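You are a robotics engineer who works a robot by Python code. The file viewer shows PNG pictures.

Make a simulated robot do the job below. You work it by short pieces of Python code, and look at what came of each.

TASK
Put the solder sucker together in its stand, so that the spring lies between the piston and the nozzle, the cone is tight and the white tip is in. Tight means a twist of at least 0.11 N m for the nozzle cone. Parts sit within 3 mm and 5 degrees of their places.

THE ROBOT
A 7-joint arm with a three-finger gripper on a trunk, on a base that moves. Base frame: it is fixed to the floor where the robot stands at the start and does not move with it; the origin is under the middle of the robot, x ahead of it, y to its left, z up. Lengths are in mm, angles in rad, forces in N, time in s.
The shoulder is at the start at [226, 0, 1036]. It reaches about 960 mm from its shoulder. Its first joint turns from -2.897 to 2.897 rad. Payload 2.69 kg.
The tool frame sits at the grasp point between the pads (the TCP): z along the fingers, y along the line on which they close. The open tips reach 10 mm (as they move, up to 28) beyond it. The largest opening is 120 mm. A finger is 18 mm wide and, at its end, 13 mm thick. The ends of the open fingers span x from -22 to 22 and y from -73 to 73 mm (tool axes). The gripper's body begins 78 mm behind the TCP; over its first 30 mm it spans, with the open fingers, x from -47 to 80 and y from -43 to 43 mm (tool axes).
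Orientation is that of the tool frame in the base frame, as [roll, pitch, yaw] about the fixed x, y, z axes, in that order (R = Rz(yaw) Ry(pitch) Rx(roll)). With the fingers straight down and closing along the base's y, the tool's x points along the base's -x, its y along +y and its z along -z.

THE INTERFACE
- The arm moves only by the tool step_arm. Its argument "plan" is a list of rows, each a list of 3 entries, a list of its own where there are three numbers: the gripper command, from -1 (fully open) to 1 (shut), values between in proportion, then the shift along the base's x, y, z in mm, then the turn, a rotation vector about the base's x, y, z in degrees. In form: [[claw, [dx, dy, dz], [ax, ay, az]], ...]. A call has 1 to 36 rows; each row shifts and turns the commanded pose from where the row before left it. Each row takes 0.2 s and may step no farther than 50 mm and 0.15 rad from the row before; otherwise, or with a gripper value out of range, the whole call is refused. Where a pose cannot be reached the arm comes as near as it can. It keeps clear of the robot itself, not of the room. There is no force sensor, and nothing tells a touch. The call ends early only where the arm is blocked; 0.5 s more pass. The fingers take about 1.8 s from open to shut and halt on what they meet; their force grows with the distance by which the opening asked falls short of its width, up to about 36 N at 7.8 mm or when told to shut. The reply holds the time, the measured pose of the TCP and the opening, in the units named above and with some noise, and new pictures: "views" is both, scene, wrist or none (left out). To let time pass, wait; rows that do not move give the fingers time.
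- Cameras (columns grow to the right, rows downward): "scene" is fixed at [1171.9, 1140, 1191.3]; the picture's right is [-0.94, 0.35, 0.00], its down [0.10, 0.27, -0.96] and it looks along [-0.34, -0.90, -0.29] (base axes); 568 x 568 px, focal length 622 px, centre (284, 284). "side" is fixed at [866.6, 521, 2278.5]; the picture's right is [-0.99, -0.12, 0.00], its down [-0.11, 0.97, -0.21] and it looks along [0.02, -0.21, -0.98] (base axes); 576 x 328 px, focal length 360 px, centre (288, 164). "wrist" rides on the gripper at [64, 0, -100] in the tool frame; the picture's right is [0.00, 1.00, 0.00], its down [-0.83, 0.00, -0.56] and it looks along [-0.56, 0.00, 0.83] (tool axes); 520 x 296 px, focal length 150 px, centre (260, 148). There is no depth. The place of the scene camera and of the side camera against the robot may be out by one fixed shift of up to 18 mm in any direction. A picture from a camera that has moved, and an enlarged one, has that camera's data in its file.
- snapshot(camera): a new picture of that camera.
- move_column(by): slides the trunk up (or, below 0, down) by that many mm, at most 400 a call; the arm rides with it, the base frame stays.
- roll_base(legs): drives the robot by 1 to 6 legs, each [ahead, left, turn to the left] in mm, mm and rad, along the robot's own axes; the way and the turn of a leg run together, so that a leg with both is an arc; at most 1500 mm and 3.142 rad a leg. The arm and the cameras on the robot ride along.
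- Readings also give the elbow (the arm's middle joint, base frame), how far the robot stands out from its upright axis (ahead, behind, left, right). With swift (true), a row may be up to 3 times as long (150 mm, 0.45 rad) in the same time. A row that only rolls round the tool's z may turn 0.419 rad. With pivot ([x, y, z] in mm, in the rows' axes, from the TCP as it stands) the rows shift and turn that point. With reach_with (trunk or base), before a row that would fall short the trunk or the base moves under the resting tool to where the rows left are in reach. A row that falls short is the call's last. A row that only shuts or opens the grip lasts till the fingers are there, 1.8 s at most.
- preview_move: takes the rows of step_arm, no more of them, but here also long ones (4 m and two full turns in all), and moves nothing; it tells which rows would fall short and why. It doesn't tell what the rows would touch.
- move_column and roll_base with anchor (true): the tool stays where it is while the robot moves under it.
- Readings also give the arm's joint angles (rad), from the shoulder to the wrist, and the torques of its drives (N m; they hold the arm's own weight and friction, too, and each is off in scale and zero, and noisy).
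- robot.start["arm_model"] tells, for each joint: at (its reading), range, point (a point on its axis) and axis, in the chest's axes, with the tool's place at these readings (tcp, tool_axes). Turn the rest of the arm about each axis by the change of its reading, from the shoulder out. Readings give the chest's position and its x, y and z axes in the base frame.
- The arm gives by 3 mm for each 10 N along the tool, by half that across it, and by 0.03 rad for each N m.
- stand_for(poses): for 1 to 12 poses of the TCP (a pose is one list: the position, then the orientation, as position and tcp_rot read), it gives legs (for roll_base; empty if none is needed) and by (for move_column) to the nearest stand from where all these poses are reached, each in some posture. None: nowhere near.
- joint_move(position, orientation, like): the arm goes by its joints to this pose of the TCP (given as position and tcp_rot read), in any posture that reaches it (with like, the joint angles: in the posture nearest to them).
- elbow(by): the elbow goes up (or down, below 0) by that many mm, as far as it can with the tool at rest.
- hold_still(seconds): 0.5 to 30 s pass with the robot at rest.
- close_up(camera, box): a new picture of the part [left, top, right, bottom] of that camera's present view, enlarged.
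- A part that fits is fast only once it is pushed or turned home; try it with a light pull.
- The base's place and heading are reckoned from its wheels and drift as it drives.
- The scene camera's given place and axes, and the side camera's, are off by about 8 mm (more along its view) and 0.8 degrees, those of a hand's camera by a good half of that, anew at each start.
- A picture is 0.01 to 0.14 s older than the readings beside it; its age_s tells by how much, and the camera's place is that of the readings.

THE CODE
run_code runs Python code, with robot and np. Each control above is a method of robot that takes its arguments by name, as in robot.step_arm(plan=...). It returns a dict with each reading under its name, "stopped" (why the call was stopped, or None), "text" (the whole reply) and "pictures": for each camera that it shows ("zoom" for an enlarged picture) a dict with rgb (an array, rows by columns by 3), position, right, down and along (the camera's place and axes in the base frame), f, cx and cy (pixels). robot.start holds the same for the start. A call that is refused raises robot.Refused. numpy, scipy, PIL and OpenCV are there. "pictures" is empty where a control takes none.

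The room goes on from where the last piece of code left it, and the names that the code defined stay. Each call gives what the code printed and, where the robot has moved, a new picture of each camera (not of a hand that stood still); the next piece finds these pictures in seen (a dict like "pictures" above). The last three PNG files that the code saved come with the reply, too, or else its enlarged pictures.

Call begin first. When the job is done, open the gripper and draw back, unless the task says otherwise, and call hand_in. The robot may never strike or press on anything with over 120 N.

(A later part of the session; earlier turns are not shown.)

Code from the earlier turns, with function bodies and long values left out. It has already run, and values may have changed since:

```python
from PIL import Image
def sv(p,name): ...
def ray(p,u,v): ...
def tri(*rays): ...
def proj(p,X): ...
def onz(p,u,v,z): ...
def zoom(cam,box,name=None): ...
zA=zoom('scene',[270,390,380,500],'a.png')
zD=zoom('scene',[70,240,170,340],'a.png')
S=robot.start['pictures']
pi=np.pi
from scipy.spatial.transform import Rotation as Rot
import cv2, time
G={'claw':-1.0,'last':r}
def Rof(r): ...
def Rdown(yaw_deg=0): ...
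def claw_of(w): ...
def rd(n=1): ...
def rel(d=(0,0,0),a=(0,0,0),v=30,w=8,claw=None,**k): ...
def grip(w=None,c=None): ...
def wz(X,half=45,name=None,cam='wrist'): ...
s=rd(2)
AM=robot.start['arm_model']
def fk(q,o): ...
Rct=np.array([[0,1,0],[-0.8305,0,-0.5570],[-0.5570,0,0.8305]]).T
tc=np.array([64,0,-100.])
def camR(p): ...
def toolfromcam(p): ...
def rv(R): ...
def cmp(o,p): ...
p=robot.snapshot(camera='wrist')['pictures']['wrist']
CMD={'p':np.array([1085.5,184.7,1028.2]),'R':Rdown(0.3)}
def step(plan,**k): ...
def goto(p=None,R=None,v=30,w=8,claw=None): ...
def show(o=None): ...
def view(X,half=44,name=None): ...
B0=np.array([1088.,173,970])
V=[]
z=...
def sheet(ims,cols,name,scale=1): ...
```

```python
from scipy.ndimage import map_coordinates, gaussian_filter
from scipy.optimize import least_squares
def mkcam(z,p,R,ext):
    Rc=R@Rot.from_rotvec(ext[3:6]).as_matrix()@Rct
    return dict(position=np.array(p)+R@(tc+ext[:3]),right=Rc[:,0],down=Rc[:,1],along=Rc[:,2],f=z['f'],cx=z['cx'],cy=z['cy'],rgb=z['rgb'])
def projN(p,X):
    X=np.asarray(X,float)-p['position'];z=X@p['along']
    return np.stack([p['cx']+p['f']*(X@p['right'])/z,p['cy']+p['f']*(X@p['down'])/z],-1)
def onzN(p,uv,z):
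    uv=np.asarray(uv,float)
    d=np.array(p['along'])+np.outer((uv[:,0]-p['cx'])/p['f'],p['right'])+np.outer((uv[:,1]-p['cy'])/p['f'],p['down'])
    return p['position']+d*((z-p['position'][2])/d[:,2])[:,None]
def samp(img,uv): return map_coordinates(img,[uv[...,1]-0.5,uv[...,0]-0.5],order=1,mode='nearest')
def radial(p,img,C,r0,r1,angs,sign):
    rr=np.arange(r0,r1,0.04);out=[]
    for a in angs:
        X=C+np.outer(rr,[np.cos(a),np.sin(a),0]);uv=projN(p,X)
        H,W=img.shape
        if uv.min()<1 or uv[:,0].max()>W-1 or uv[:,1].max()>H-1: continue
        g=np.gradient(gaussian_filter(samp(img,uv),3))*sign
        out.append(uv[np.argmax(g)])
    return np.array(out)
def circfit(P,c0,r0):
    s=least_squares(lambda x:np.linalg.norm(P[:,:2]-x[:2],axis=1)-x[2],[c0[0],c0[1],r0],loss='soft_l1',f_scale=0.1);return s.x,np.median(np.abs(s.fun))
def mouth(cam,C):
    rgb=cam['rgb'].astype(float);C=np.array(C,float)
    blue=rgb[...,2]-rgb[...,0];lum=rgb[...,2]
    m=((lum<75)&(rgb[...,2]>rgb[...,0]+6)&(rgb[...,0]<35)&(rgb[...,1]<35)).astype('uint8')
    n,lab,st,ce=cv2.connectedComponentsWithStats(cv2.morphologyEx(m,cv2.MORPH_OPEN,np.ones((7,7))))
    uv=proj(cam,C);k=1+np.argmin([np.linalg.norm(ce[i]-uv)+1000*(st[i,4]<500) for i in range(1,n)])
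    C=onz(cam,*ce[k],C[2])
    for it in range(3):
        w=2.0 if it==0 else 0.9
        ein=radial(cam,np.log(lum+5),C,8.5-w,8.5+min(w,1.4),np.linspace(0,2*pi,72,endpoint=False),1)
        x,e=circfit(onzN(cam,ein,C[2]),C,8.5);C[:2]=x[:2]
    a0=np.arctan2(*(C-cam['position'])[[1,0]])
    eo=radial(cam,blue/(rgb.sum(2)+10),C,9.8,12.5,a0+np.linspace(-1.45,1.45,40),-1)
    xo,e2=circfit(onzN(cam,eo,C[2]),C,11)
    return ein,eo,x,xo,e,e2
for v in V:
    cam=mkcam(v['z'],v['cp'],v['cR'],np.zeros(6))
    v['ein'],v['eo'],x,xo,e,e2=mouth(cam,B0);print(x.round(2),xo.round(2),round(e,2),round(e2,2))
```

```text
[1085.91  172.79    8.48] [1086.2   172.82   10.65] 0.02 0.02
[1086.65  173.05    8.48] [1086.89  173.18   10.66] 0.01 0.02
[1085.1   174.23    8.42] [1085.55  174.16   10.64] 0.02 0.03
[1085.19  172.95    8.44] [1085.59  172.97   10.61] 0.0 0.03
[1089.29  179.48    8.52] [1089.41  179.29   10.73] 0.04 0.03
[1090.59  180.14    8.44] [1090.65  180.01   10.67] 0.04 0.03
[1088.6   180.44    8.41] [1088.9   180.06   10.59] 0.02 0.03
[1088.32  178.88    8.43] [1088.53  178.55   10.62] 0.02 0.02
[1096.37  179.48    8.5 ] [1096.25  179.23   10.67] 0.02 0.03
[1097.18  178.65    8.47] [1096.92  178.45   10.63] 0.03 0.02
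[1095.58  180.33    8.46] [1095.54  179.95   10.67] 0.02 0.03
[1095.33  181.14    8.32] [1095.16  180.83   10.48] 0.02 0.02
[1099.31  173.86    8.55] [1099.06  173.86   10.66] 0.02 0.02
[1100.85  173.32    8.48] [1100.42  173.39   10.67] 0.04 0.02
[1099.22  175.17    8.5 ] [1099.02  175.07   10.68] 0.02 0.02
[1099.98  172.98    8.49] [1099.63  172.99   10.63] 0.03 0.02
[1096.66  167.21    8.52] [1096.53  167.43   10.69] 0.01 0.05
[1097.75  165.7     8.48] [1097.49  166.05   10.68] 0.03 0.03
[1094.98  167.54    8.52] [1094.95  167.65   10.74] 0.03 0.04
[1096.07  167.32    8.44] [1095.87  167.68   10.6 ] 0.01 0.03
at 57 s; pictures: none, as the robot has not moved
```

```python
def pose_est(v,wts=(0.3,0.2,0.2,0.3)):
    o=v['o'];T=fk(o['joint angles'],o);a,Ra=toolfromcam(v['z'])
    P=[v['cp'],np.array(o['position']),a,T[:3,3]];Rs=[v['cR'],Rof(o),Ra,Rot.from_matrix(T[:3,:3]).as_matrix()]
    return np.average(P,0,wts),Rot.from_matrix(np.array(Rs)).mean(weights=wts).as_matrix()
def BA(V,wts,verbose=True):
    PE=[pose_est(v,wts) for v in V];n=len(V)
    def res(x):
        ext=x[:6];C=x[6:9];out=[]
        for i,v in enumerate(V):
            d=x[13+3*i:16+3*i]
            cam=mkcam(v['z'],PE[i][0]+d,PE[i][1],ext)
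            P=onzN(cam,v['ein'][::3],C[2]-x[11]);out.append((np.linalg.norm(P[:,:2]-C[:2],axis=1)-x[9])/0.08)
            P=onzN(cam,v['eo'][::3],C[2]-x[12]);out.append((np.linalg.norm(P[:,:2]-C[:2],axis=1)-x[10])/0.08)
            out.append(d/0.5)
        out+= [ext[:3]/4,ext[3:]/0.008,[x[11]/0.5,(x[12]-0.3)/0.1]]
        return np.concatenate(out)
    x0=np.r_[np.zeros(6),1092,173.5,970,8.5,10.7,0,0.3,np.zeros(3*n)]
    s=least_squares(res,x0,loss='soft_l1')
    cov=np.linalg.inv(s.jac.T@s.jac)
    if verbose:
        print(wts,'cost',round(s.cost,1),'ext',s.x[:3].round(2),np.degrees(s.x[3:6]).round(2),'C',s.x[6:13].round(2),'resid sd',s.x[13:].reshape(-1,3).std(0).round(2))
        print('   sd',np.sqrt(np.diag(cov))[:3].round(2),np.degrees(np.sqrt(np.diag(cov))[3:6]).round(2),np.sqrt(np.diag(cov))[6:11].round(2))
    return s.x
for w in ((1,0,0,0),(0,1,0,0),(0,0,1,0),(0,0,0,1),(0.1,0.3,0.3,0.3),(0.3,0.2,0.2,0.3)): x=BA(V,w)
```

```text
(1, 0, 0, 0) cost 117.1 ext [-4.25  0.2   0.01] [ 0.07 -0.53 -0.13] C [1.09298e+03 1.73400e+02 9.67950e+02 8.72000e+00 1.08600e+01 1.19000e+00
 2.80000e-01] resid sd [0.55 0.6  0.47]
   sd [0.52 0.51 4.  ] [0.12 0.14 0.35] [0.16 0.16 4.09 0.05 0.06]
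(0, 1, 0, 0) cost 112.0 ext [-4.75  0.75  0.23] [ 0.31 -0.6  -0.46] C [1.0935e+03 1.7264e+02 9.6837e+02 8.6400e+00 1.0760e+01 1.1900e+00
 2.8000e-01] resid sd [0.4  0.64 0.42]
   sd [0.49 0.55 4.  ] [0.12 0.14 0.41] [0.15 0.17 4.08 0.05 0.06]
(0, 0, 1, 0) cost 119.2 ext [-4.46  0.82 -0.21] [ 0.22 -0.67  0.1 ] C [1.09335e+03 1.72840e+02 9.68480e+02 8.71000e+00 1.08500e+01 1.19000e+00
 2.80000e-01] resid sd [0.55 0.61 0.54]
   sd [0.51 0.47 4.  ] [0.12 0.14 0.32] [0.15 0.17 4.1  0.05 0.06]
(0, 0, 0, 1) cost 117.9 ext [-5.02  0.83 -0.56] [ 0.29 -0.49  0.12] C [1.09361e+03 1.73040e+02 9.69200e+02 8.64000e+00 1.07600e+01 1.17000e+00
 2.80000e-01] resid sd [0.49 0.62 0.55]
   sd [0.53 0.49 4.06] [0.13 0.14 0.34] [0.17 0.16 4.15 0.05 0.07]
(0.1, 0.3, 0.3, 0.3) cost 100.5 ext [-4.66  0.81 -0.1 ] [ 0.27 -0.57 -0.04] C [1.09343e+03 1.72900e+02 9.68330e+02 8.68000e+00 1.08100e+01 1.18000e+00
 2.80000e-01] resid sd [0.28 0.29 0.28]
   sd [0.47 0.45 4.  ] [0.12 0.14 0.3 ] [0.14 0.14 4.06 0.04 0.06]
(0.3, 0.2, 0.2, 0.3) cost 100.9 ext [-4.55  0.68 -0.03] [ 0.22 -0.55 -0.04] C [1.09334e+03 1.73040e+02 9.68120e+02 8.69000e+00 1.08300e+01 1.18000e+00
 2.80000e-01] resid sd [0.3  0.32 0.24]
   sd [0.48 0.47 4.  ] [0.12 0.14 0.31] [0.14 0.14 4.07 0.05 0.06]
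at 57 s; pictures: none, as the robot has not moved
```

```python
EXT=x[:6].copy();B=x[6:9].copy()
def Rt(yaw,ax=0,ay=0): return Rot.from_rotvec([ax,ay,0],degrees=True).as_matrix()@Rdown(yaw)
goto(None,Rdown(-150));goto([B[0],B[1],1030],Rdown(-90))
V2=[]
for yaw in (-90,0):
  for ax,ay in ((0,-22),(18,-10),(-20,-10),(-18,4),(0,8),(0,0)):
    R=Rt(yaw,ax,ay);P=B+np.array([0,0,20])-R[:,2]*30
    d=P-CMD['p'];a=Rot.from_matrix(R@CMD['R'].T).as_rotvec(degrees=True)
    pv=robot.preview_move(plan=[[-1,d.tolist(),a.tolist()]])
    if len(V2)==0: print(pv)
    if 'short' in pv['text'] and 'no row' not in pv['text'].lower(): print('skip',yaw,ax,ay,pv['text']);continue
    goto(P,R,v=20,w=6);V2.append(view(B));show()
sheet([v['z']['rgb'] for v in V2],4,'a.png',0.6)
```

```text
{'stopped': None, 'text': 'every row is in reach', 'every row is in reach': '', 'pictures': {}}
t 63.2 cmd [1082.1  173.  1015.9] [ 17.26 -17.26 -88.79] read-cmd [ 1.7 -1.1 -0.1] fk-cmd [ 0.5 -0.9  0.3] drot [-0.   -0.15 -0.1 ] open 119.5 q6,7 [1.576, -1.018] tq [0.59, 14.67, 10.16, -2.81, -0.35, -0.48, -0.08]
t 64.9 cmd [1088.2  163.8 1016.2] [ 21.97   6.28 -88.94] read-cmd [ 1.  -0.8 -0.8] fk-cmd [ 1.2 -1.  -0.2] drot [-0.08 -0.06 -0.21] open 119.5 q6,7 [1.712, -1.161] tq [0.91, 16.78, 10.92, -0.17, 0.22, -0.53, -0.03]
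t 67.2 cmd [1088.2  183.2 1015.9] [ -7.84 -23.53 -88.75] read-cmd [0.9 0.5 0.4] fk-cmd [ 0.8 -1.   0.7] drot [ 0.   -0.25 -0.07] open 119.5 q6,7 [1.754, -0.901] tq [1.36, 12.89, 10.53, -3.61, -0.66, 0.06, -0.06]
t 68.6 cmd [1095.4  182.3 1016.6] [-17.27 -10.99 -89.15] read-cmd [ 0.4  1.  -0.7] fk-cmd [ 0.7 -0.2  0.7] drot [ 0.05 -0.03 -0.12] open 119.5 q6,7 [1.902, -0.99] tq [1.03, 15.81, 10.14, -2.7, -0.5, 0.34, -0.02]
t 70.1 cmd [1097.5  173.  1017.8] [ -6.28   6.28 -89.84] read-cmd [ 0.6 -0.1 -0.6] fk-cmd [-0.2 -0.5 -0.3] drot [ 0.11 -0.17 -0.27] open 119.5 q6,7 [1.901, -1.119] tq [0.87, 16.61, 10.43, -1.97, -0.13, 0.15, 0.01]
t 71.2 cmd [1093.3  173.  1018.1] [ -0.   0. -90.] read-cmd [ 0.9  0.2 -0.1] fk-cmd [ 0.3 -0.4 -0.1] drot [-0.   -0.21 -0.39] open 119.5 q6,7 [1.798, -1.091] tq [0.66, 15.23, 10.62, -2.71, 0.0, 0.04, -0.05]
t 75.1 cmd [1082.1  173.  1015.9] [ -0. -22.   0.] read-cmd [ 0.8 -0.1  0.4] fk-cmd [ 0.5 -0.5  1.3] drot [ 0.19 -0.17 -0.13] open 119.5 q6,7 [1.656, -2.573] tq [0.91, 14.96, 10.24, -1.88, -0.31, -0.41, 0.01]
t 76.6 cmd [1088.2  163.8 1016.2] [ 18. -10.  -0.] read-cmd [0.4 0.9 1.8] fk-cmd [0.7 1.1 1.2] drot [ 0.18 -0.08 -0.37] open 119.5 q6,7 [1.778, -2.698] tq [1.32, 16.91, 10.74, 0.14, 0.25, -0.49, -0.03]
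t 78.6 cmd [1088.2  183.2 1015.9] [-20. -10.   0.] read-cmd [1.5 0.2 0.8] fk-cmd [ 1.4 -0.2  0.7] drot [ 0.01 -0.29 -0.11] open 119.5 q6,7 [1.772, -2.471] tq [1.6, 13.4, 10.31, -3.43, -0.54, 0.08, -0.06]
t 79.9 cmd [1095.4  182.3 1016.6] [-18.   4.   0.] read-cmd [ 2.1 -1.5  2.1] fk-cmd [ 0.6 -0.9 -0.4] drot [ 0.17 -0.21 -0.22] open 119.5 q6,7 [1.92, -2.559] tq [1.7, 14.76, 10.25, -2.21, -0.42, 0.33, 0.02]
t 81.5 cmd [1097.5  173.  1017.8] [-0.  8. -0.] read-cmd [ 0.4 -1.   1.4] fk-cmd [ 0.6 -0.6  0.4] drot [ 0.26 -0.09 -0.18] open 119.5 q6,7 [1.948, -2.674] tq [0.94, 17.11, 10.52, -1.67, 0.03, 0.25, 0.01]
t 82.5 cmd [1093.3  173.  1018.1] [0. 0. 0.] read-cmd [ 2.3 -0.2  1. ] fk-cmd [1.1 0.6 0.5] drot [ 0.26 -0.   -0.09] open 119.5 q6,7 [1.848, -2.649] tq [0.5, 15.31, 10.57, -1.93, 0.06, 0.13, -0.08]
at 83 s; pictures: scene, wrist, side, a.png
```

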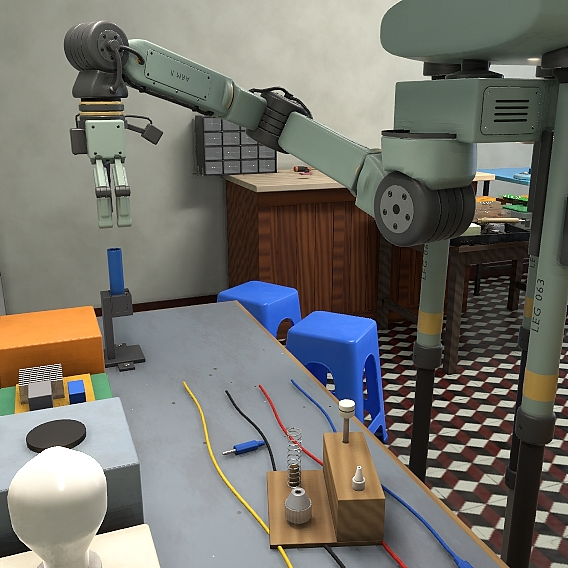

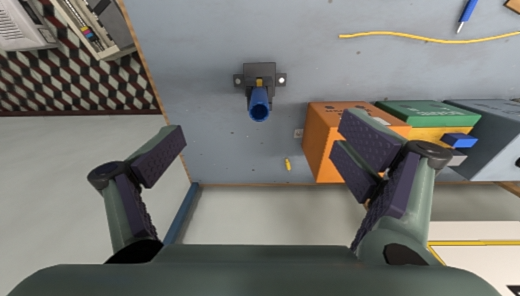

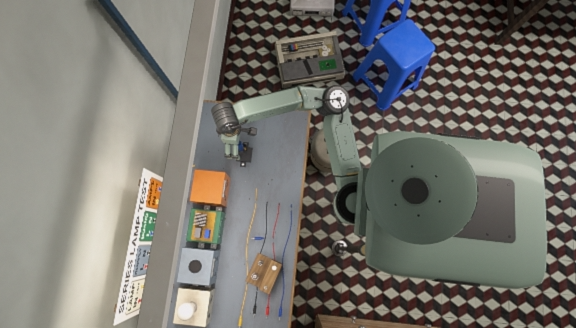

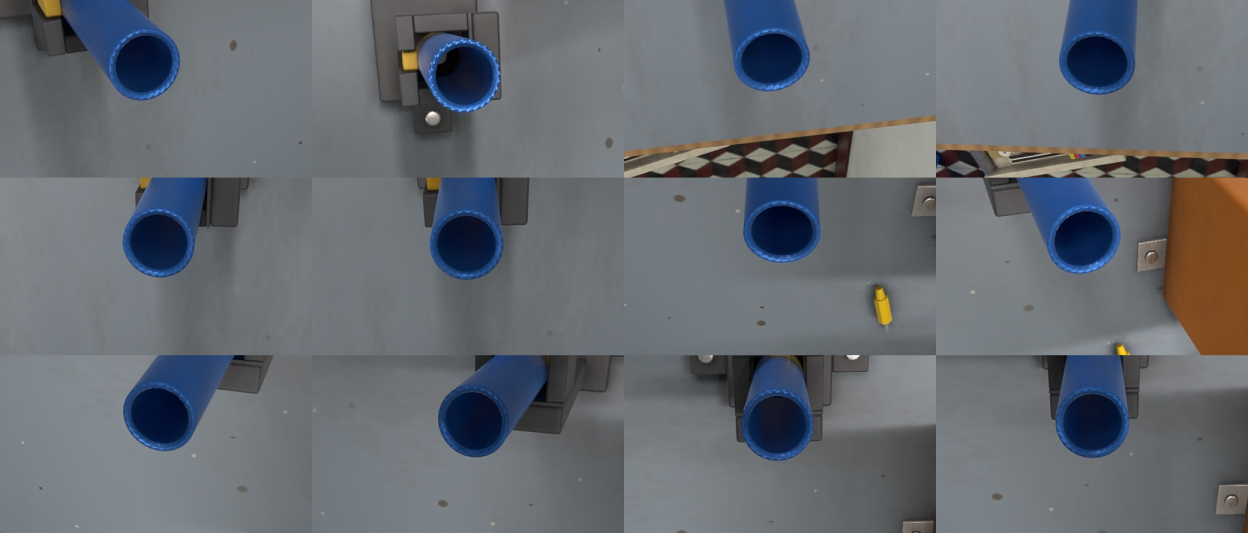

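```python
for v in V2:
    cam=mkcam(v['z'],v['cp'],v['cR'],EXT)
    v['ein'],v['eo'],x,xo,e,e2=mouth(cam,B);print(x.round(2),xo.round(2),round(e,2),round(e2,2))
for w in ((1,0,0,0),(0.1,0.3,0.3,0.3),(0.25,0.25,0.25,0.25)): x=BA(V+V2,w)
EXT=x[:6].copy();B=x[6:9].copy()
sheet([V2[1]['z']['rgb']],1,'a.png',2)
```

```text
[1089.05  173.87    8.56] [1089.31  173.5    10.78] 0.0 0.04
[1090.48  171.47    8.6 ] [1090.41  171.48   11.03] 0.04 0.06
[1090.46  176.17    8.54] [1090.54  175.49   10.77] 0.02 0.03
[1092.57  175.24    8.58] [1092.49  174.58   10.78] 0.02 0.03
[1093.59  173.27    8.63] [1093.47  172.92   10.84] 0.02 0.03
[1092.01  173.05    8.62] [1091.99  172.68   10.83] 0.02 0.02
[1088.09  172.73    8.49] [1088.68  172.72   10.75] 0.02 0.03
[1089.71  169.71    8.49] [1090.2   169.93   10.72] 0.02 0.03
[1089.45  175.69    8.49] [1089.92  175.47   10.68] 0.02 0.02
[1092.21  174.99    8.56] [1092.51  174.76   10.69] 0.0 0.02
[1092.56  172.35    8.56] [1092.66  172.35   10.81] 0.0 0.03
[1091.34  172.25    8.56] [1091.63  172.26   10.75] 0.0 0.03
(1, 0, 0, 0) cost 210.6 ext [-4.96  0.8   7.23] [ 0.08 -0.56  0.16] C [1.09262e+03 1.73090e+02 9.62040e+02 8.62000e+00 1.07600e+01 1.15000e+00
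 2.80000e-01] resid sd [0.64 0.59 0.65]
   sd [0.46 0.44 0.98] [0.1  0.11 0.28] [0.15 0.13 0.69 0.05 0.07]
(0.1, 0.3, 0.3, 0.3) cost 175.9 ext [-4.92  0.94  5.89] [ 0.24 -0.54  0.09] C [1.09328e+03 1.72820e+02 9.62800e+02 8.65000e+00 1.07900e+01 1.16000e+00
 2.80000e-01] resid sd [0.35 0.32 0.27]
   sd [0.41 0.4  0.91] [0.09 0.1  0.25] [0.12 0.11 0.68 0.05 0.06]
(0.25, 0.25, 0.25, 0.25) cost 176.4 ext [-4.89  0.91  6.07] [ 0.21 -0.55  0.1 ] C [1.09317e+03 1.72870e+02 9.62630e+02 8.65000e+00 1.07900e+01 1.16000e+00
 2.80000e-01] resid sd [0.36 0.33 0.27]
   sd [0.42 0.4  0.9 ] [0.09 0.1  0.25] [0.12 0.11 0.66 0.05 0.06]
at 83 s; pictures: a.png
```

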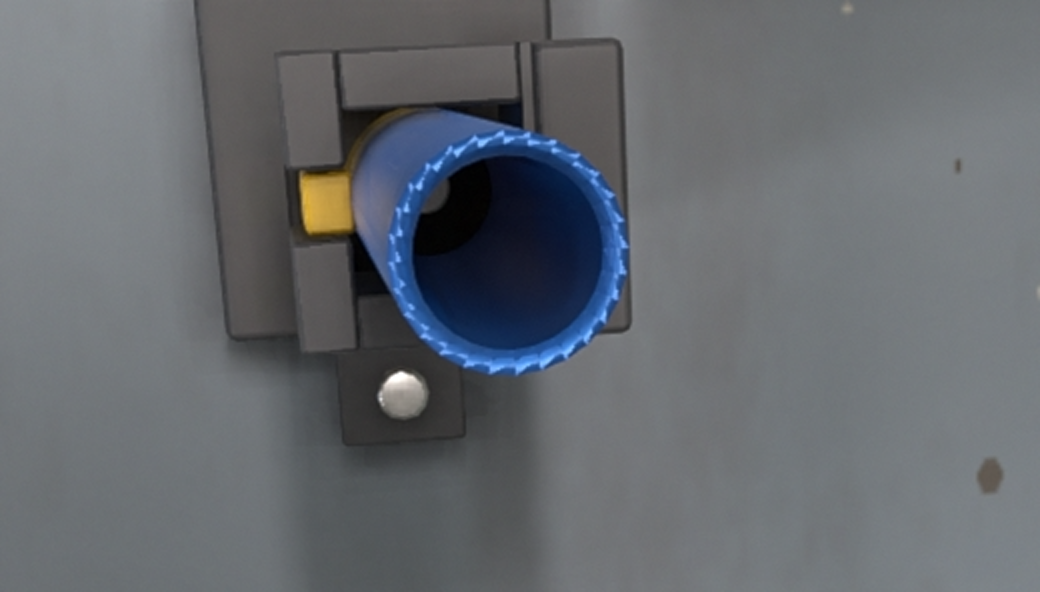

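```python
def pv(P,R):
    d=np.array(P)-CMD['p'];a=Rot.from_matrix(R@CMD['R'].T).as_rotvec(degrees=True)
    return robot.preview_move(plan=[[G['claw'],d.tolist(),a.tolist()]])['text']
def vcam(v,wts=(0.25,0.25,0.25,0.25)):
    p,R=pose_est(v,wts);return mkcam(v['z'],p,R,EXT)
goto([1060,200,1020])
print(pv([945,635,980],Rdown(0)))
goto([945,635,980],Rdown(0),v=35);show()
v=view([950,640,840],110,'a.png');T0=v
zoom('scene',[250,385,400,565],'b.png')
```

```text
every row is in reach
t 86.5 cmd [945. 635. 980.] [-0.  0.  0.] read-cmd [2.2 2.7 1.4] fk-cmd [1.3 2.4 1.2] drot [ 0.03  0.11 -0.21] open 119.5 q6,7 [1.662, -1.353] tq [1.24, 12.39, 10.42, -2.92, -0.15, -0.09, -0.04]
at 87 s; pictures: scene, wrist, side, a.png, b.png
```

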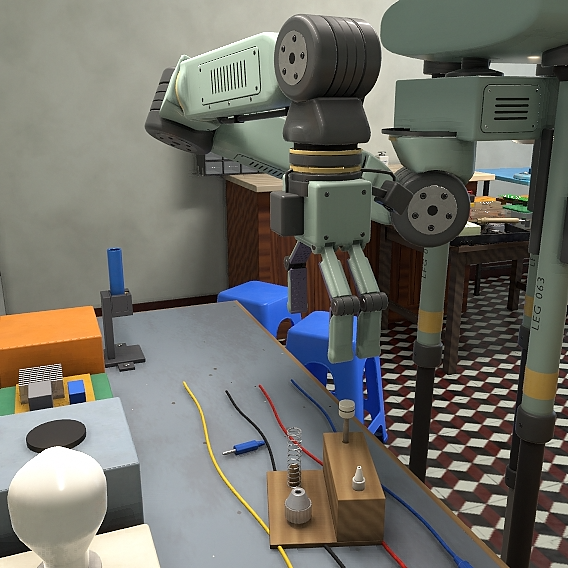

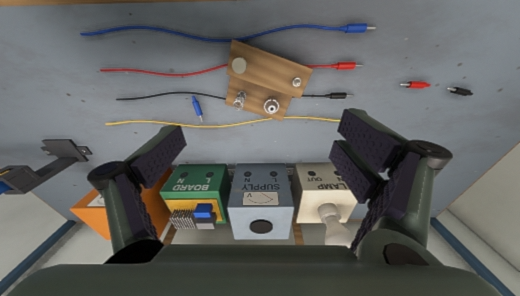

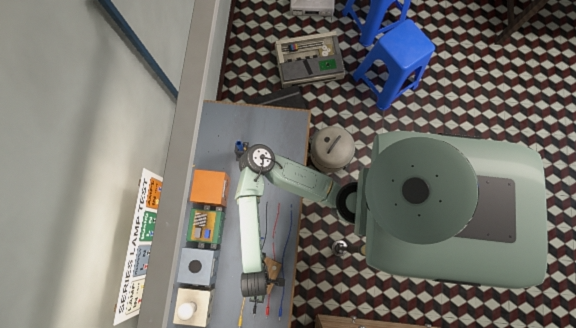

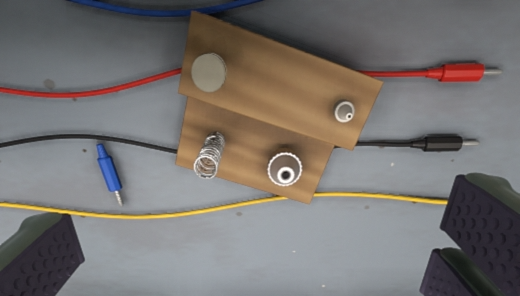

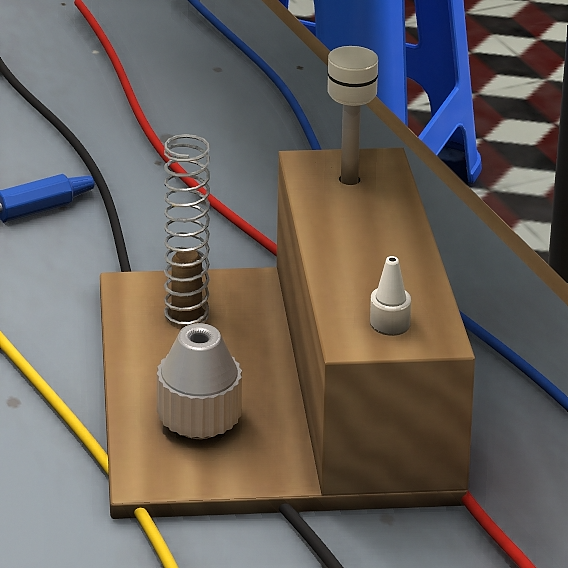

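```python
PT={'piston':np.array([910.,611,883]),'spring':np.array([964.,602,856]),'cone':np.array([982.,656,825]),'tip':np.array([935.,689,860])}
TV={k:[] for k in PT}
for (px,py,yaw) in ((915,640,0),(950,670,-90),(975,640,-180),(950,615,60)):
    if yaw==60: goto(None,Rdown(-60))
    goto([px,py,935],Rdown(yaw));show()
    for k in PT: TV[k].append(view(PT[k]-[0,0,8]))
def mark(cam,X,img=None,col=(255,0,0)):
    img=np.ascontiguousarray(cam['rgb']).astype('uint8').copy() if img is None else img
    u,v=proj(cam,X)-0.5;cv2.drawMarker(img,(int(round(u)),int(round(v))),col,cv2.MARKER_CROSS,9,1);return img
sheet([mark(vcam(v),PT[k]) for k in ('piston','spring') for v in TV[k]],2,'a.png')
sheet([mark(vcam(v),PT[k]) for k in ('cone','tip') for v in TV[k]],2,'b.png')
```

```text
t 87.5 cmd [915. 640. 935.] [ 0. -0.  0.] read-cmd [0.5 2.  1.2] fk-cmd [1.2 2.6 0.4] drot [ 0.15 -0.   -0.09] open 119.5 q6,7 [1.574, -1.246] tq [1.57, 12.24, 10.37, -2.94, -0.05, -0.07, -0.09]
t 91.5 cmd [950. 670. 935.] [ -0.   0. -90.] read-cmd [ 1.3 -0.4  0.1] fk-cmd [0.7 1.6 0.5] drot [-0.17 -0.21 -0.33] open 119.5 q6,7 [1.555, 0.234] tq [0.81, 13.93, 10.31, -2.65, -0.22, -0.02, 0.0]
t 95.7 cmd [975. 640. 935.] [ -0.   0. 180.] read-cmd [0.8 0.9 0.1] fk-cmd [ 1.2  1.  -0.2] drot [-0.09  0.   -0.17] open 119.5 q6,7 [1.555, 1.714] tq [0.99, 13.06, 10.47, -2.46, -0.04, 0.12, -0.11]
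t 103.7 cmd [950. 615. 935.] [ 0.  0. 60.] read-cmd [-0.7  0.6  0.2] fk-cmd [-0.6 -0.4  0.5] drot [0.25 0.09 0.02] open 119.5 q6,7 [1.728, -2.365] tq [0.54, 13.29, 9.92, -1.96, -0.06, 0.09, 0.02]
at 105 s; pictures: scene, wrist, side, a.png, b.png
```

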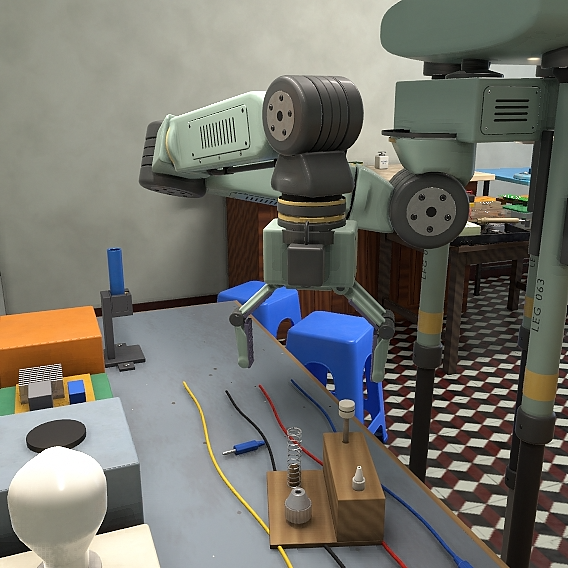

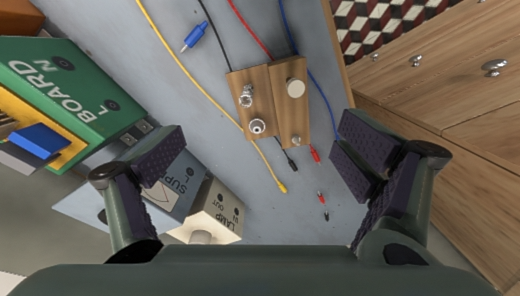

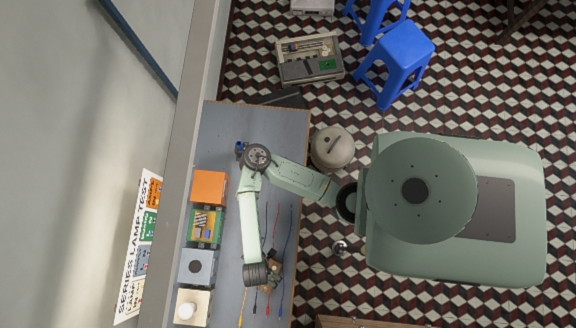

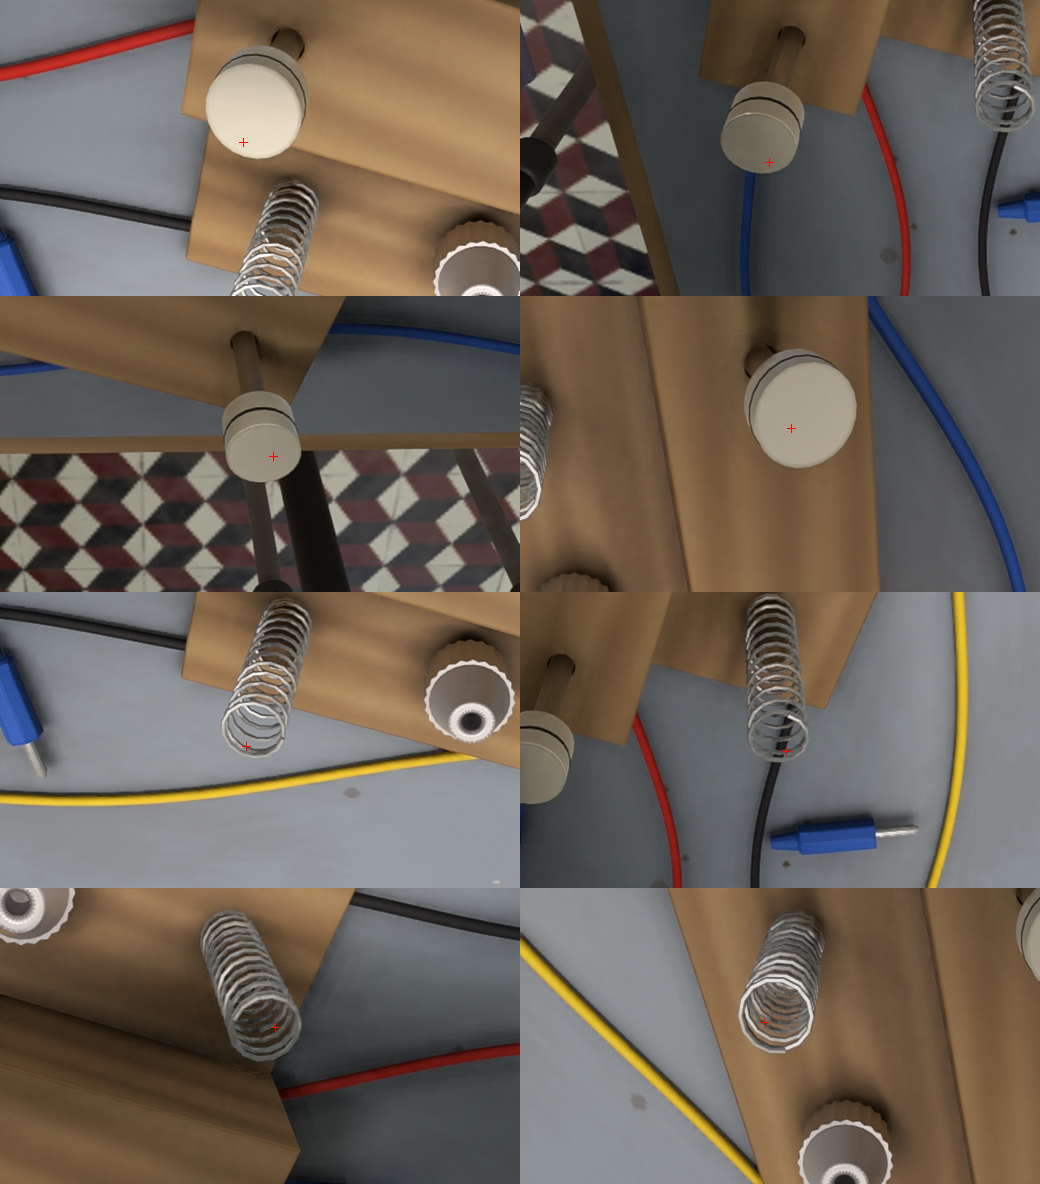

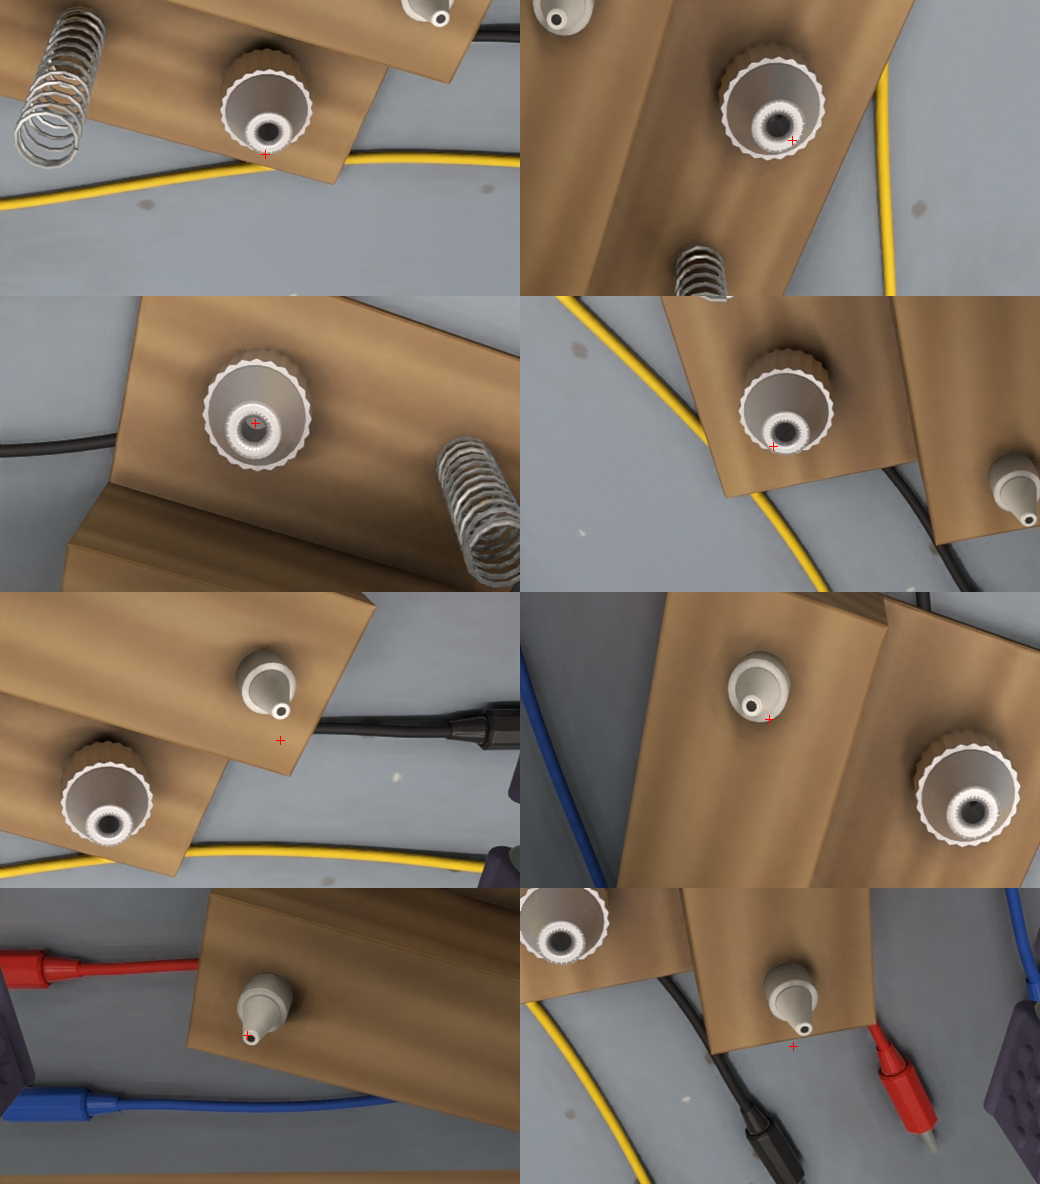

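```python
def un(u,v): return (u%520+0.5,v%296+0.5)
obs={'piston':[(255,111),(759,142),(262,452),(804,414)],'spring':[(253,729),(778,735),(264,1027),(775,1016)],
'cone':[(268,133),(777,126),(253,430),(785,432)],'tip':[(281,711),(751,706),(251,1038),(804,1029)]}
for k in obs:
    X,e=tri(*[ray(vcam(v),*un(*uv)) for v,uv in zip(TV[k],obs[k])]);PT[k]=X;print(k,X.round(1),e)
X,e=tri(*[ray(vcam(v),*un(*uv)) for v,uv in zip(TV['cone'],[(266,110),(772,108),(257,415),(786,411)])]);print('knurl top',X.round(1),e);KT=X
X,e=tri(*[ray(vcam(v),*un(*uv)) for v,uv in zip(TV['tip'][:2]+TV['tip'][3:],[(268,686),(758,688),(792,996)])]);print('collar top',X.round(1),e)
X,e=tri(*[ray(vcam(v),*un(*uv)) for v,uv in zip(TV['piston'][:3],[(288,43),(791,37),(243,341)])]);print('piston hole',X.round(1),e)
# scene camera refinement
SC0=S['scene'];Rs0=camR(SC0)
def scam(z,x=None):
    x=SX if x is None else x
    R=Rot.from_rotvec(x[3:6]).as_matrix()@Rs0
    return dict(position=SC0['position']+x[:3],right=R[:,0],down=R[:,1],along=R[:,2],f=z['f'],cx=z['cx'],cy=z['cy'],rgb=z['rgb'])
SO=[(zA,PT['piston'],(397.5,68.5)),(zA,PT['spring'],(126,213)),(zA,PT['tip'],(461.5,398.5)),(zA,PT['cone'],(145.5,522)),(zD,B,(251,54))]
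def rs(x): return np.concatenate([(proj(scam(z,x),X)-uv)/2.0 for z,X,uv in SO]+[x[:3]/12,x[3:]/0.012])
s=least_squares(rs,np.zeros(6));SX=s.x;print(SX[:3].round(1),np.degrees(SX[3:]).round(2),(s.fun*2).round(1))
def sz(X,half=47,name=None):
    uv=proj(scam(SC0),X);cu=np.clip(uv[0],half,568-half);cv_=np.clip(uv[1],half,568-half)
    return scam(zoom('scene',[round(cu)-half,round(cv_)-half,round(cu)+half,round(cv_)+half],name))
def ruler(cam,C,z0,z1,rad,name,stepz=5,scale=2):
    img=cv2.resize(cam['rgb'].astype('uint8'),None,fx=scale,fy=scale,interpolation=cv2.INTER_CUBIC)
    d=np.array(C)-cam['position'];d[2]=0;d/=np.linalg.norm(d);n=np.array([d[1],-d[0],0])
    for z in np.arange(z0,z1+0.1,stepz):
        for sg in (1,-1):
            a=proj(cam,np.array([C[0],C[1],z])+sg*n*rad)*scale-0.5;b=proj(cam,np.array([C[0],C[1],z])+sg*n*(rad+2))*scale-0.5
            cv2.line(img,tuple(np.round(a).astype(int).tolist()),tuple(np.round(b).astype(int).tolist()),(255,0,0),1)
            if sg==1: cv2.putText(img,'%d'%z,(int(b[0])+3,int(b[1])+4),cv2.FONT_HERSHEY_SIMPLEX,0.4,(255,255,0),1)
    if name: Image.fromarray(img).save(name)
    return img
c=sz(PT['cone'],47);ruler(c,PT['cone'],785,825,13,'a.png')
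c=sz(PT['tip']+[0,0,10],47);ruler(c,PT['tip'],830,860,6,'b.png')
```

```text
piston [906.7 612.3 877.3] [0.3, 0.3, 0.4, 0.4]
spring [962.2 603.2 851.2] [0.2, 0.1, 0.2, 0.3]
cone [979.  657.1 818.7] [0.1, 0.1, 0.2, 0.2]
tip [931.1 689.9 854.5] [0.2, 0.2, 0.2, 0.2]
knurl top [979.1 657.2 805.7] [0.0, 0.2, 0.2, 0.1]
collar top [931.2 690.1 839.5] [0.1, 0.1, 0.1]
piston hole [906.5 612.3 832.4] [0.3, 0.4, 0.0]
[-2.9  1.1 -9.4] [-0.28 -0.4   0.36] [ 0.2  1.3 -0.3  1.2 -0.7 -2.2  0.9  0.5 -0.1 -0.7 -0.5  0.2 -1.6 -0.8
 -1.2  1. ]
at 105 s; pictures: a.png, b.png
```

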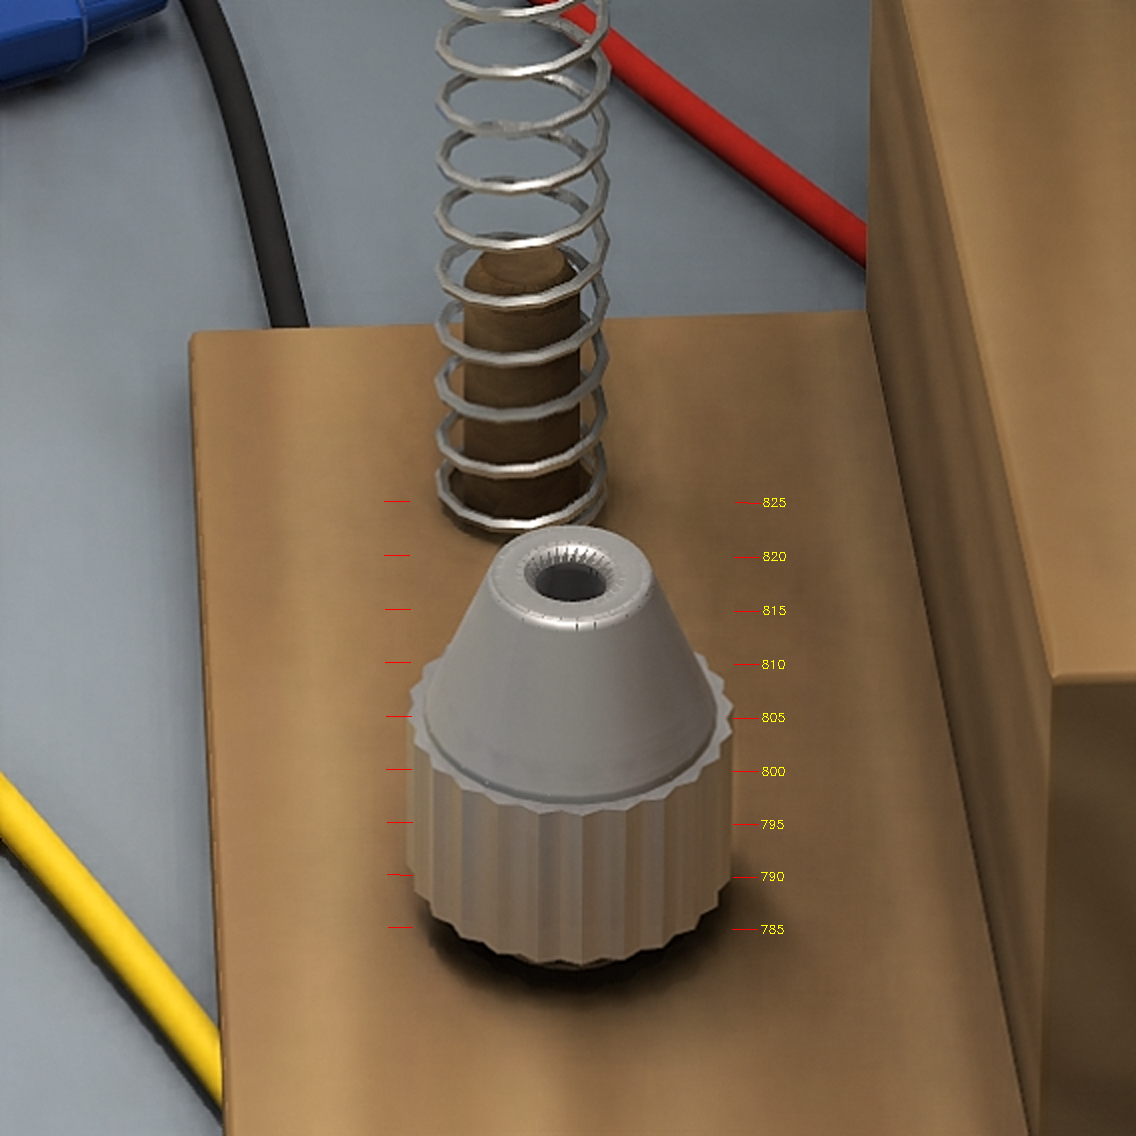

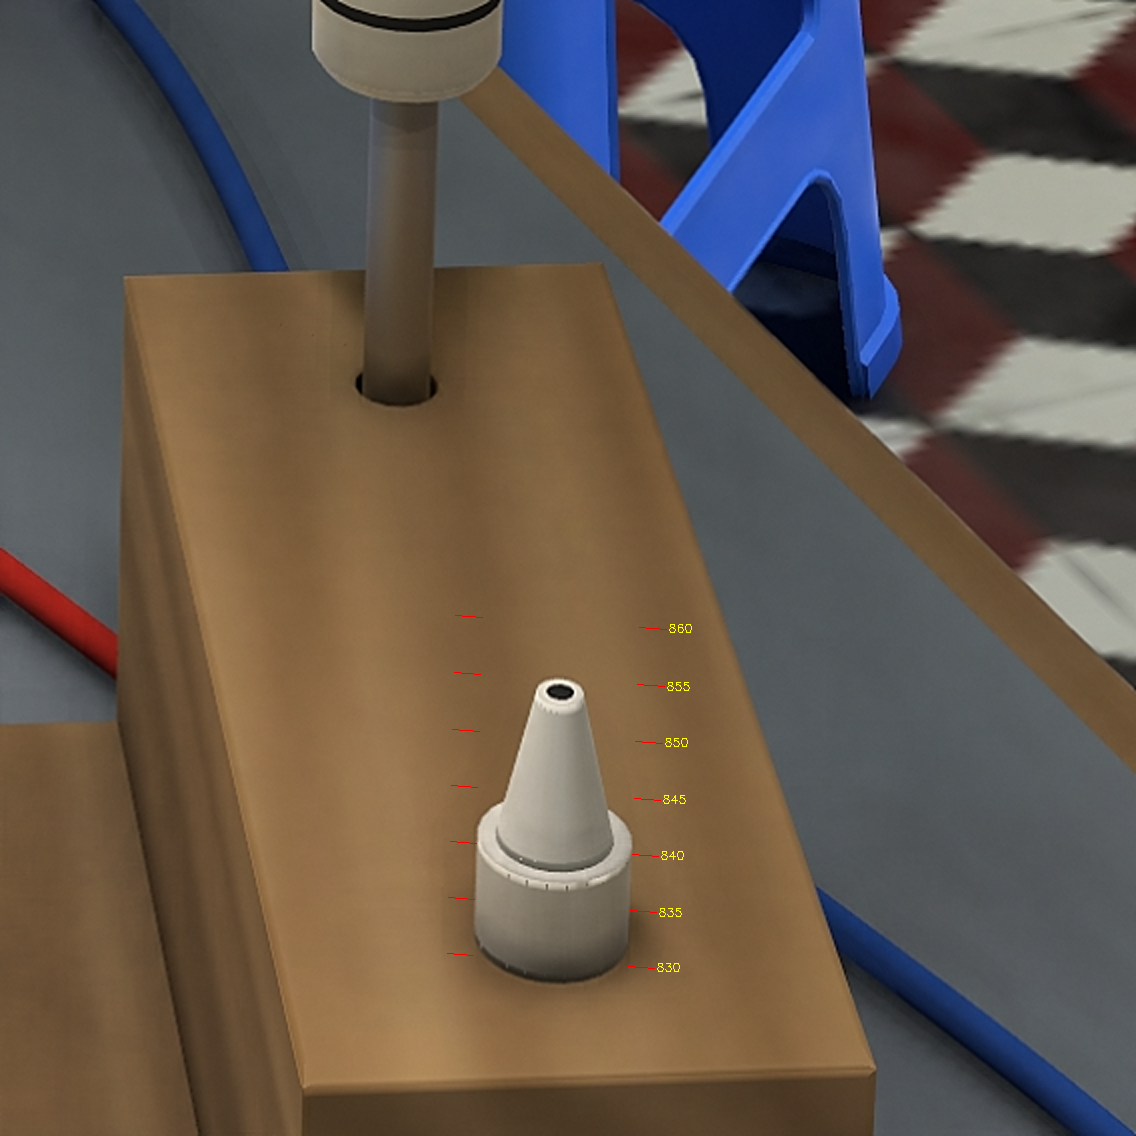

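```python
def now(wts=(0.1,0.3,0.3,0.3)):
    rd(1);z=robot.snapshot(camera='wrist')['pictures']['wrist']
    return pose_est(dict(z=z,o=G['last'],cp=CMD['p'],cR=CMD['R']),wts)
def tcam(z): return mkcam(z,np.zeros(3),np.eye(3),EXT)   # wrist camera in tool frame
def tz(Xt=(0,0,25),half=44,name=None):
    full=dict(f=150.2,cx=260.,cy=148.,rgb=None);uv=proj(tcam(full),Xt);hh=half*296/520
    return tcam(zoom('wrist',[round(uv[0]-half),round(uv[1]-hh),round(uv[0]+half),round(uv[1]+hh)],name))
def up(img,s=2): return cv2.resize(np.asarray(img).astype('uint8'),None,fx=s,fy=s,interpolation=cv2.INTER_CUBIC)
def poly(img,cam,X,s=2,col=(255,0,0),closed=False):
    uv=projN(cam,X)*s-0.5;cv2.polylines(img,[np.round(uv*16).astype(np.int32)],closed,col,1,cv2.LINE_AA,4);return img
def circ(C,r,ax=(0,0,1),n=48):
    ax=np.array(ax,float);ax/=np.linalg.norm(ax);e1=np.cross(ax,[0,1,0.01]);e1/=np.linalg.norm(e1);e2=np.cross(ax,e1)
    a=np.linspace(0,2*pi,n);return np.array(C)+r*(np.outer(np.cos(a),e1)+np.outer(np.sin(a),e2))
def save(img,name): Image.fromarray(img).save(name)
goto([PT['piston'][0],PT['piston'][1],925],Rdown(63.6));print(grip(17));show()
p,R=now();print(p,rv(R))
w=G['last']['opening']/2
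def padrects(w,zt=28):
    return [np.array([[x0,y,zt-44],[x0,y,zt],[x1,y,zt],[x1,y,zt-44]]) for x0,x1,y in ((-9,9,-w),(4,22,w),(-22,-4,w))]
c=sz(p-[0,0,25]);img=up(c['rgb'])
for q in padrects(w): poly(img,c,p+q@R.T)
save(img,'a.png')
c=tz((0,0,15),70);img=up(c['rgb'])
for q in padrects(w): poly(img,c,q)
poly(img,c,circ(R.T@(PT['piston']-p),8),col=(0,255,0))
save(img,'b.png')
```

```text
17.6
t 107.5 cmd [906.7 612.3 925. ] [-0.  -0.  63.6] read-cmd [ 0.5 -0.2  0.5] fk-cmd [-0.8  0.6 -0.2] drot [ 0.25  0.11 -0.25] open 17.6 q6,7 [1.7, -2.293] tq [1.42, 12.78, 9.61, -1.88, -0.07, 0.04, -0.05]
[906.50912881 612.5357278  925.25309058] [2.600e-01 1.000e-02 6.342e+01]
at 108 s; pictures: scene, wrist, side, a.png, b.png
```

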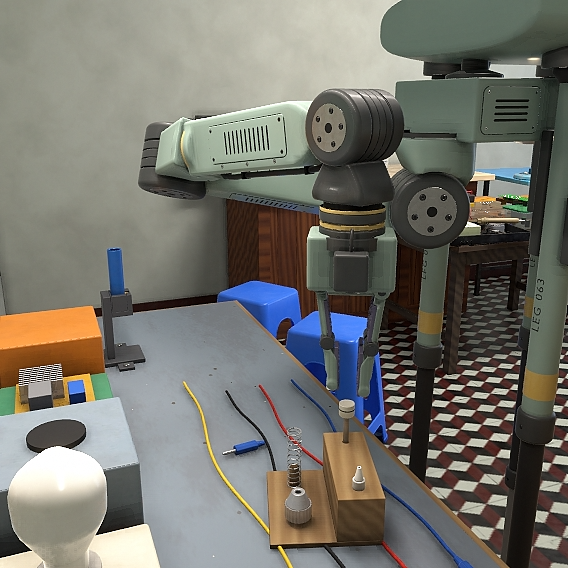

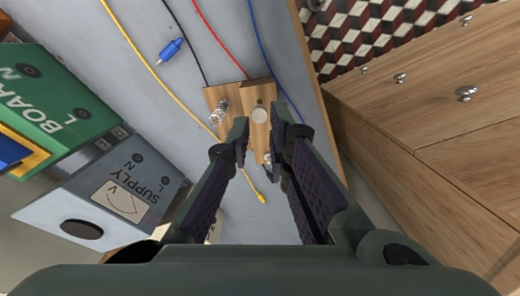

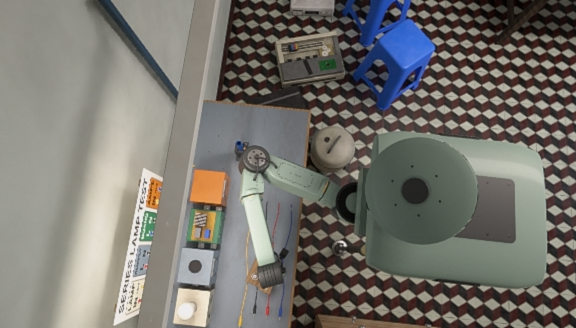

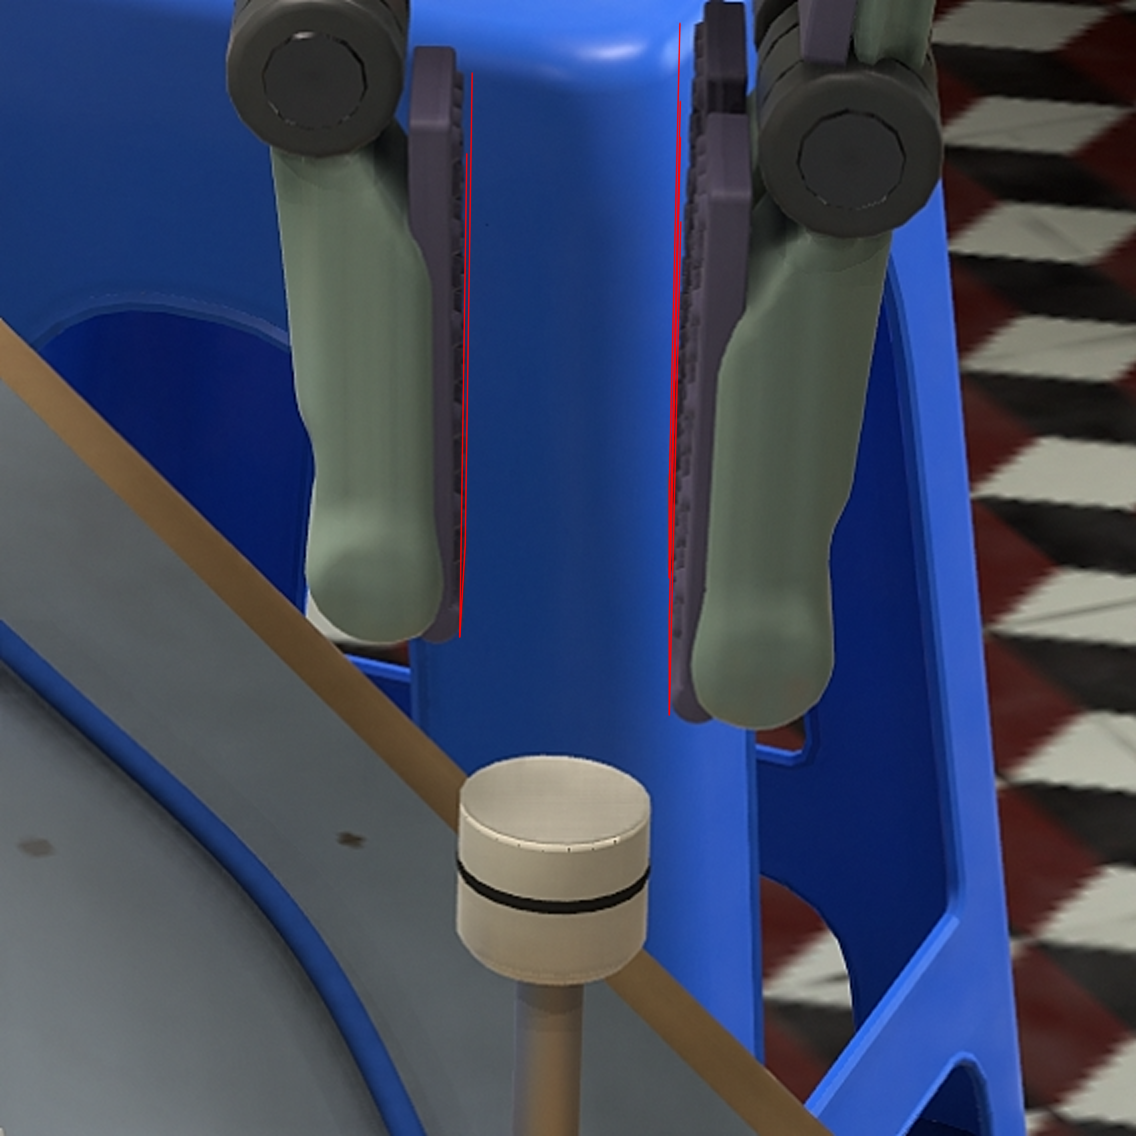

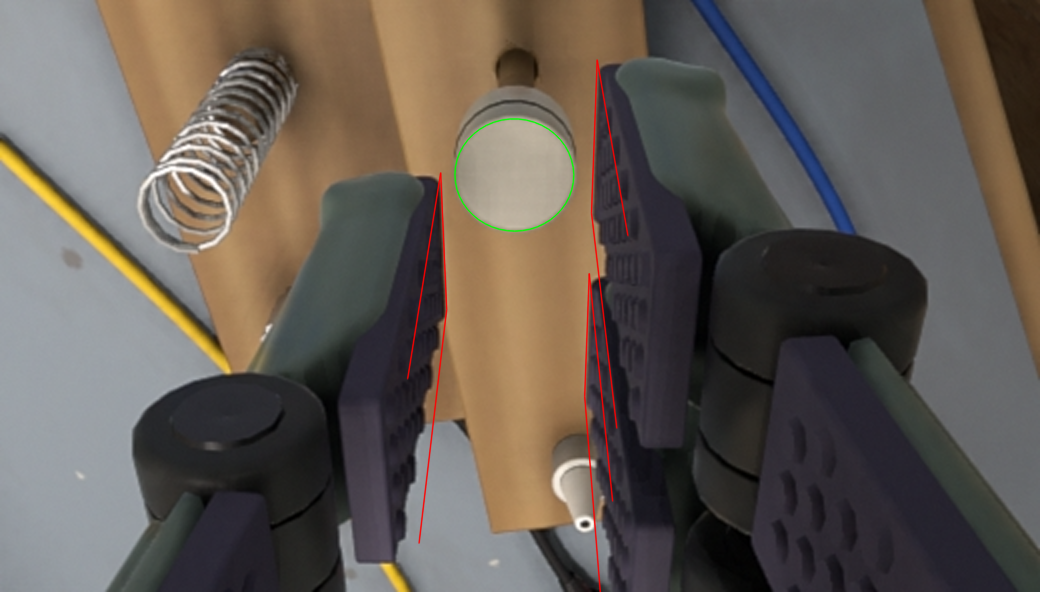

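```python
def both(Xt=(0,0,25),circs=(),tcircs=(),half=50,zoff=25,pads=True,sh=47):
    p,R=now();w=G['last']['opening']/2
    c=sz(p-[0,0,zoff],sh);img=up(c['rgb']);c2=tz(Xt,half);im2=up(c2['rgb'])
    if pads:
        for q in padrects(w,28.3): poly(img,c,p+q[1:3]@R.T);poly(im2,c2,q[1:3])
    for C,r in circs:
        poly(img,c,circ(C,r),col=(0,255,0));poly(im2,c2,(circ(C,r)-p)@R,col=(0,255,0))
    for C,r in tcircs:
        poly(img,c,p+circ(C,r)@R.T,col=(255,0,255));poly(im2,c2,circ(C,r),col=(255,0,255))
    save(img,'a.png');save(im2,'b.png');G['sc']=c;G['wc']=c2;G['pR']=(p,R)
    print('pose',p.round(2),rv(R));return p,R
print(grip(25))
goto([PT['piston'][0],PT['piston'][1],897.6],v=8);show()
p,R=both(tcircs=[((0,0,20.3),8)])
```

```text
24.9
t 109.7 cmd [906.7 612.3 897.6] [-0.  -0.  63.6] read-cmd [2.3 0.  1.1] fk-cmd [0.8 0.5 0.8] drot [ 0.14  0.16 -0.25] open 24.9 q6,7 [1.67, -2.292] tq [1.53, 12.2, 9.37, -1.28, -0.12, -0.07, -0.02]
pose [907.82 612.69 898.55] [ 2.500e-01 -2.000e-02  6.343e+01]
at 110 s; pictures: scene, wrist, side, a.png, b.png
```

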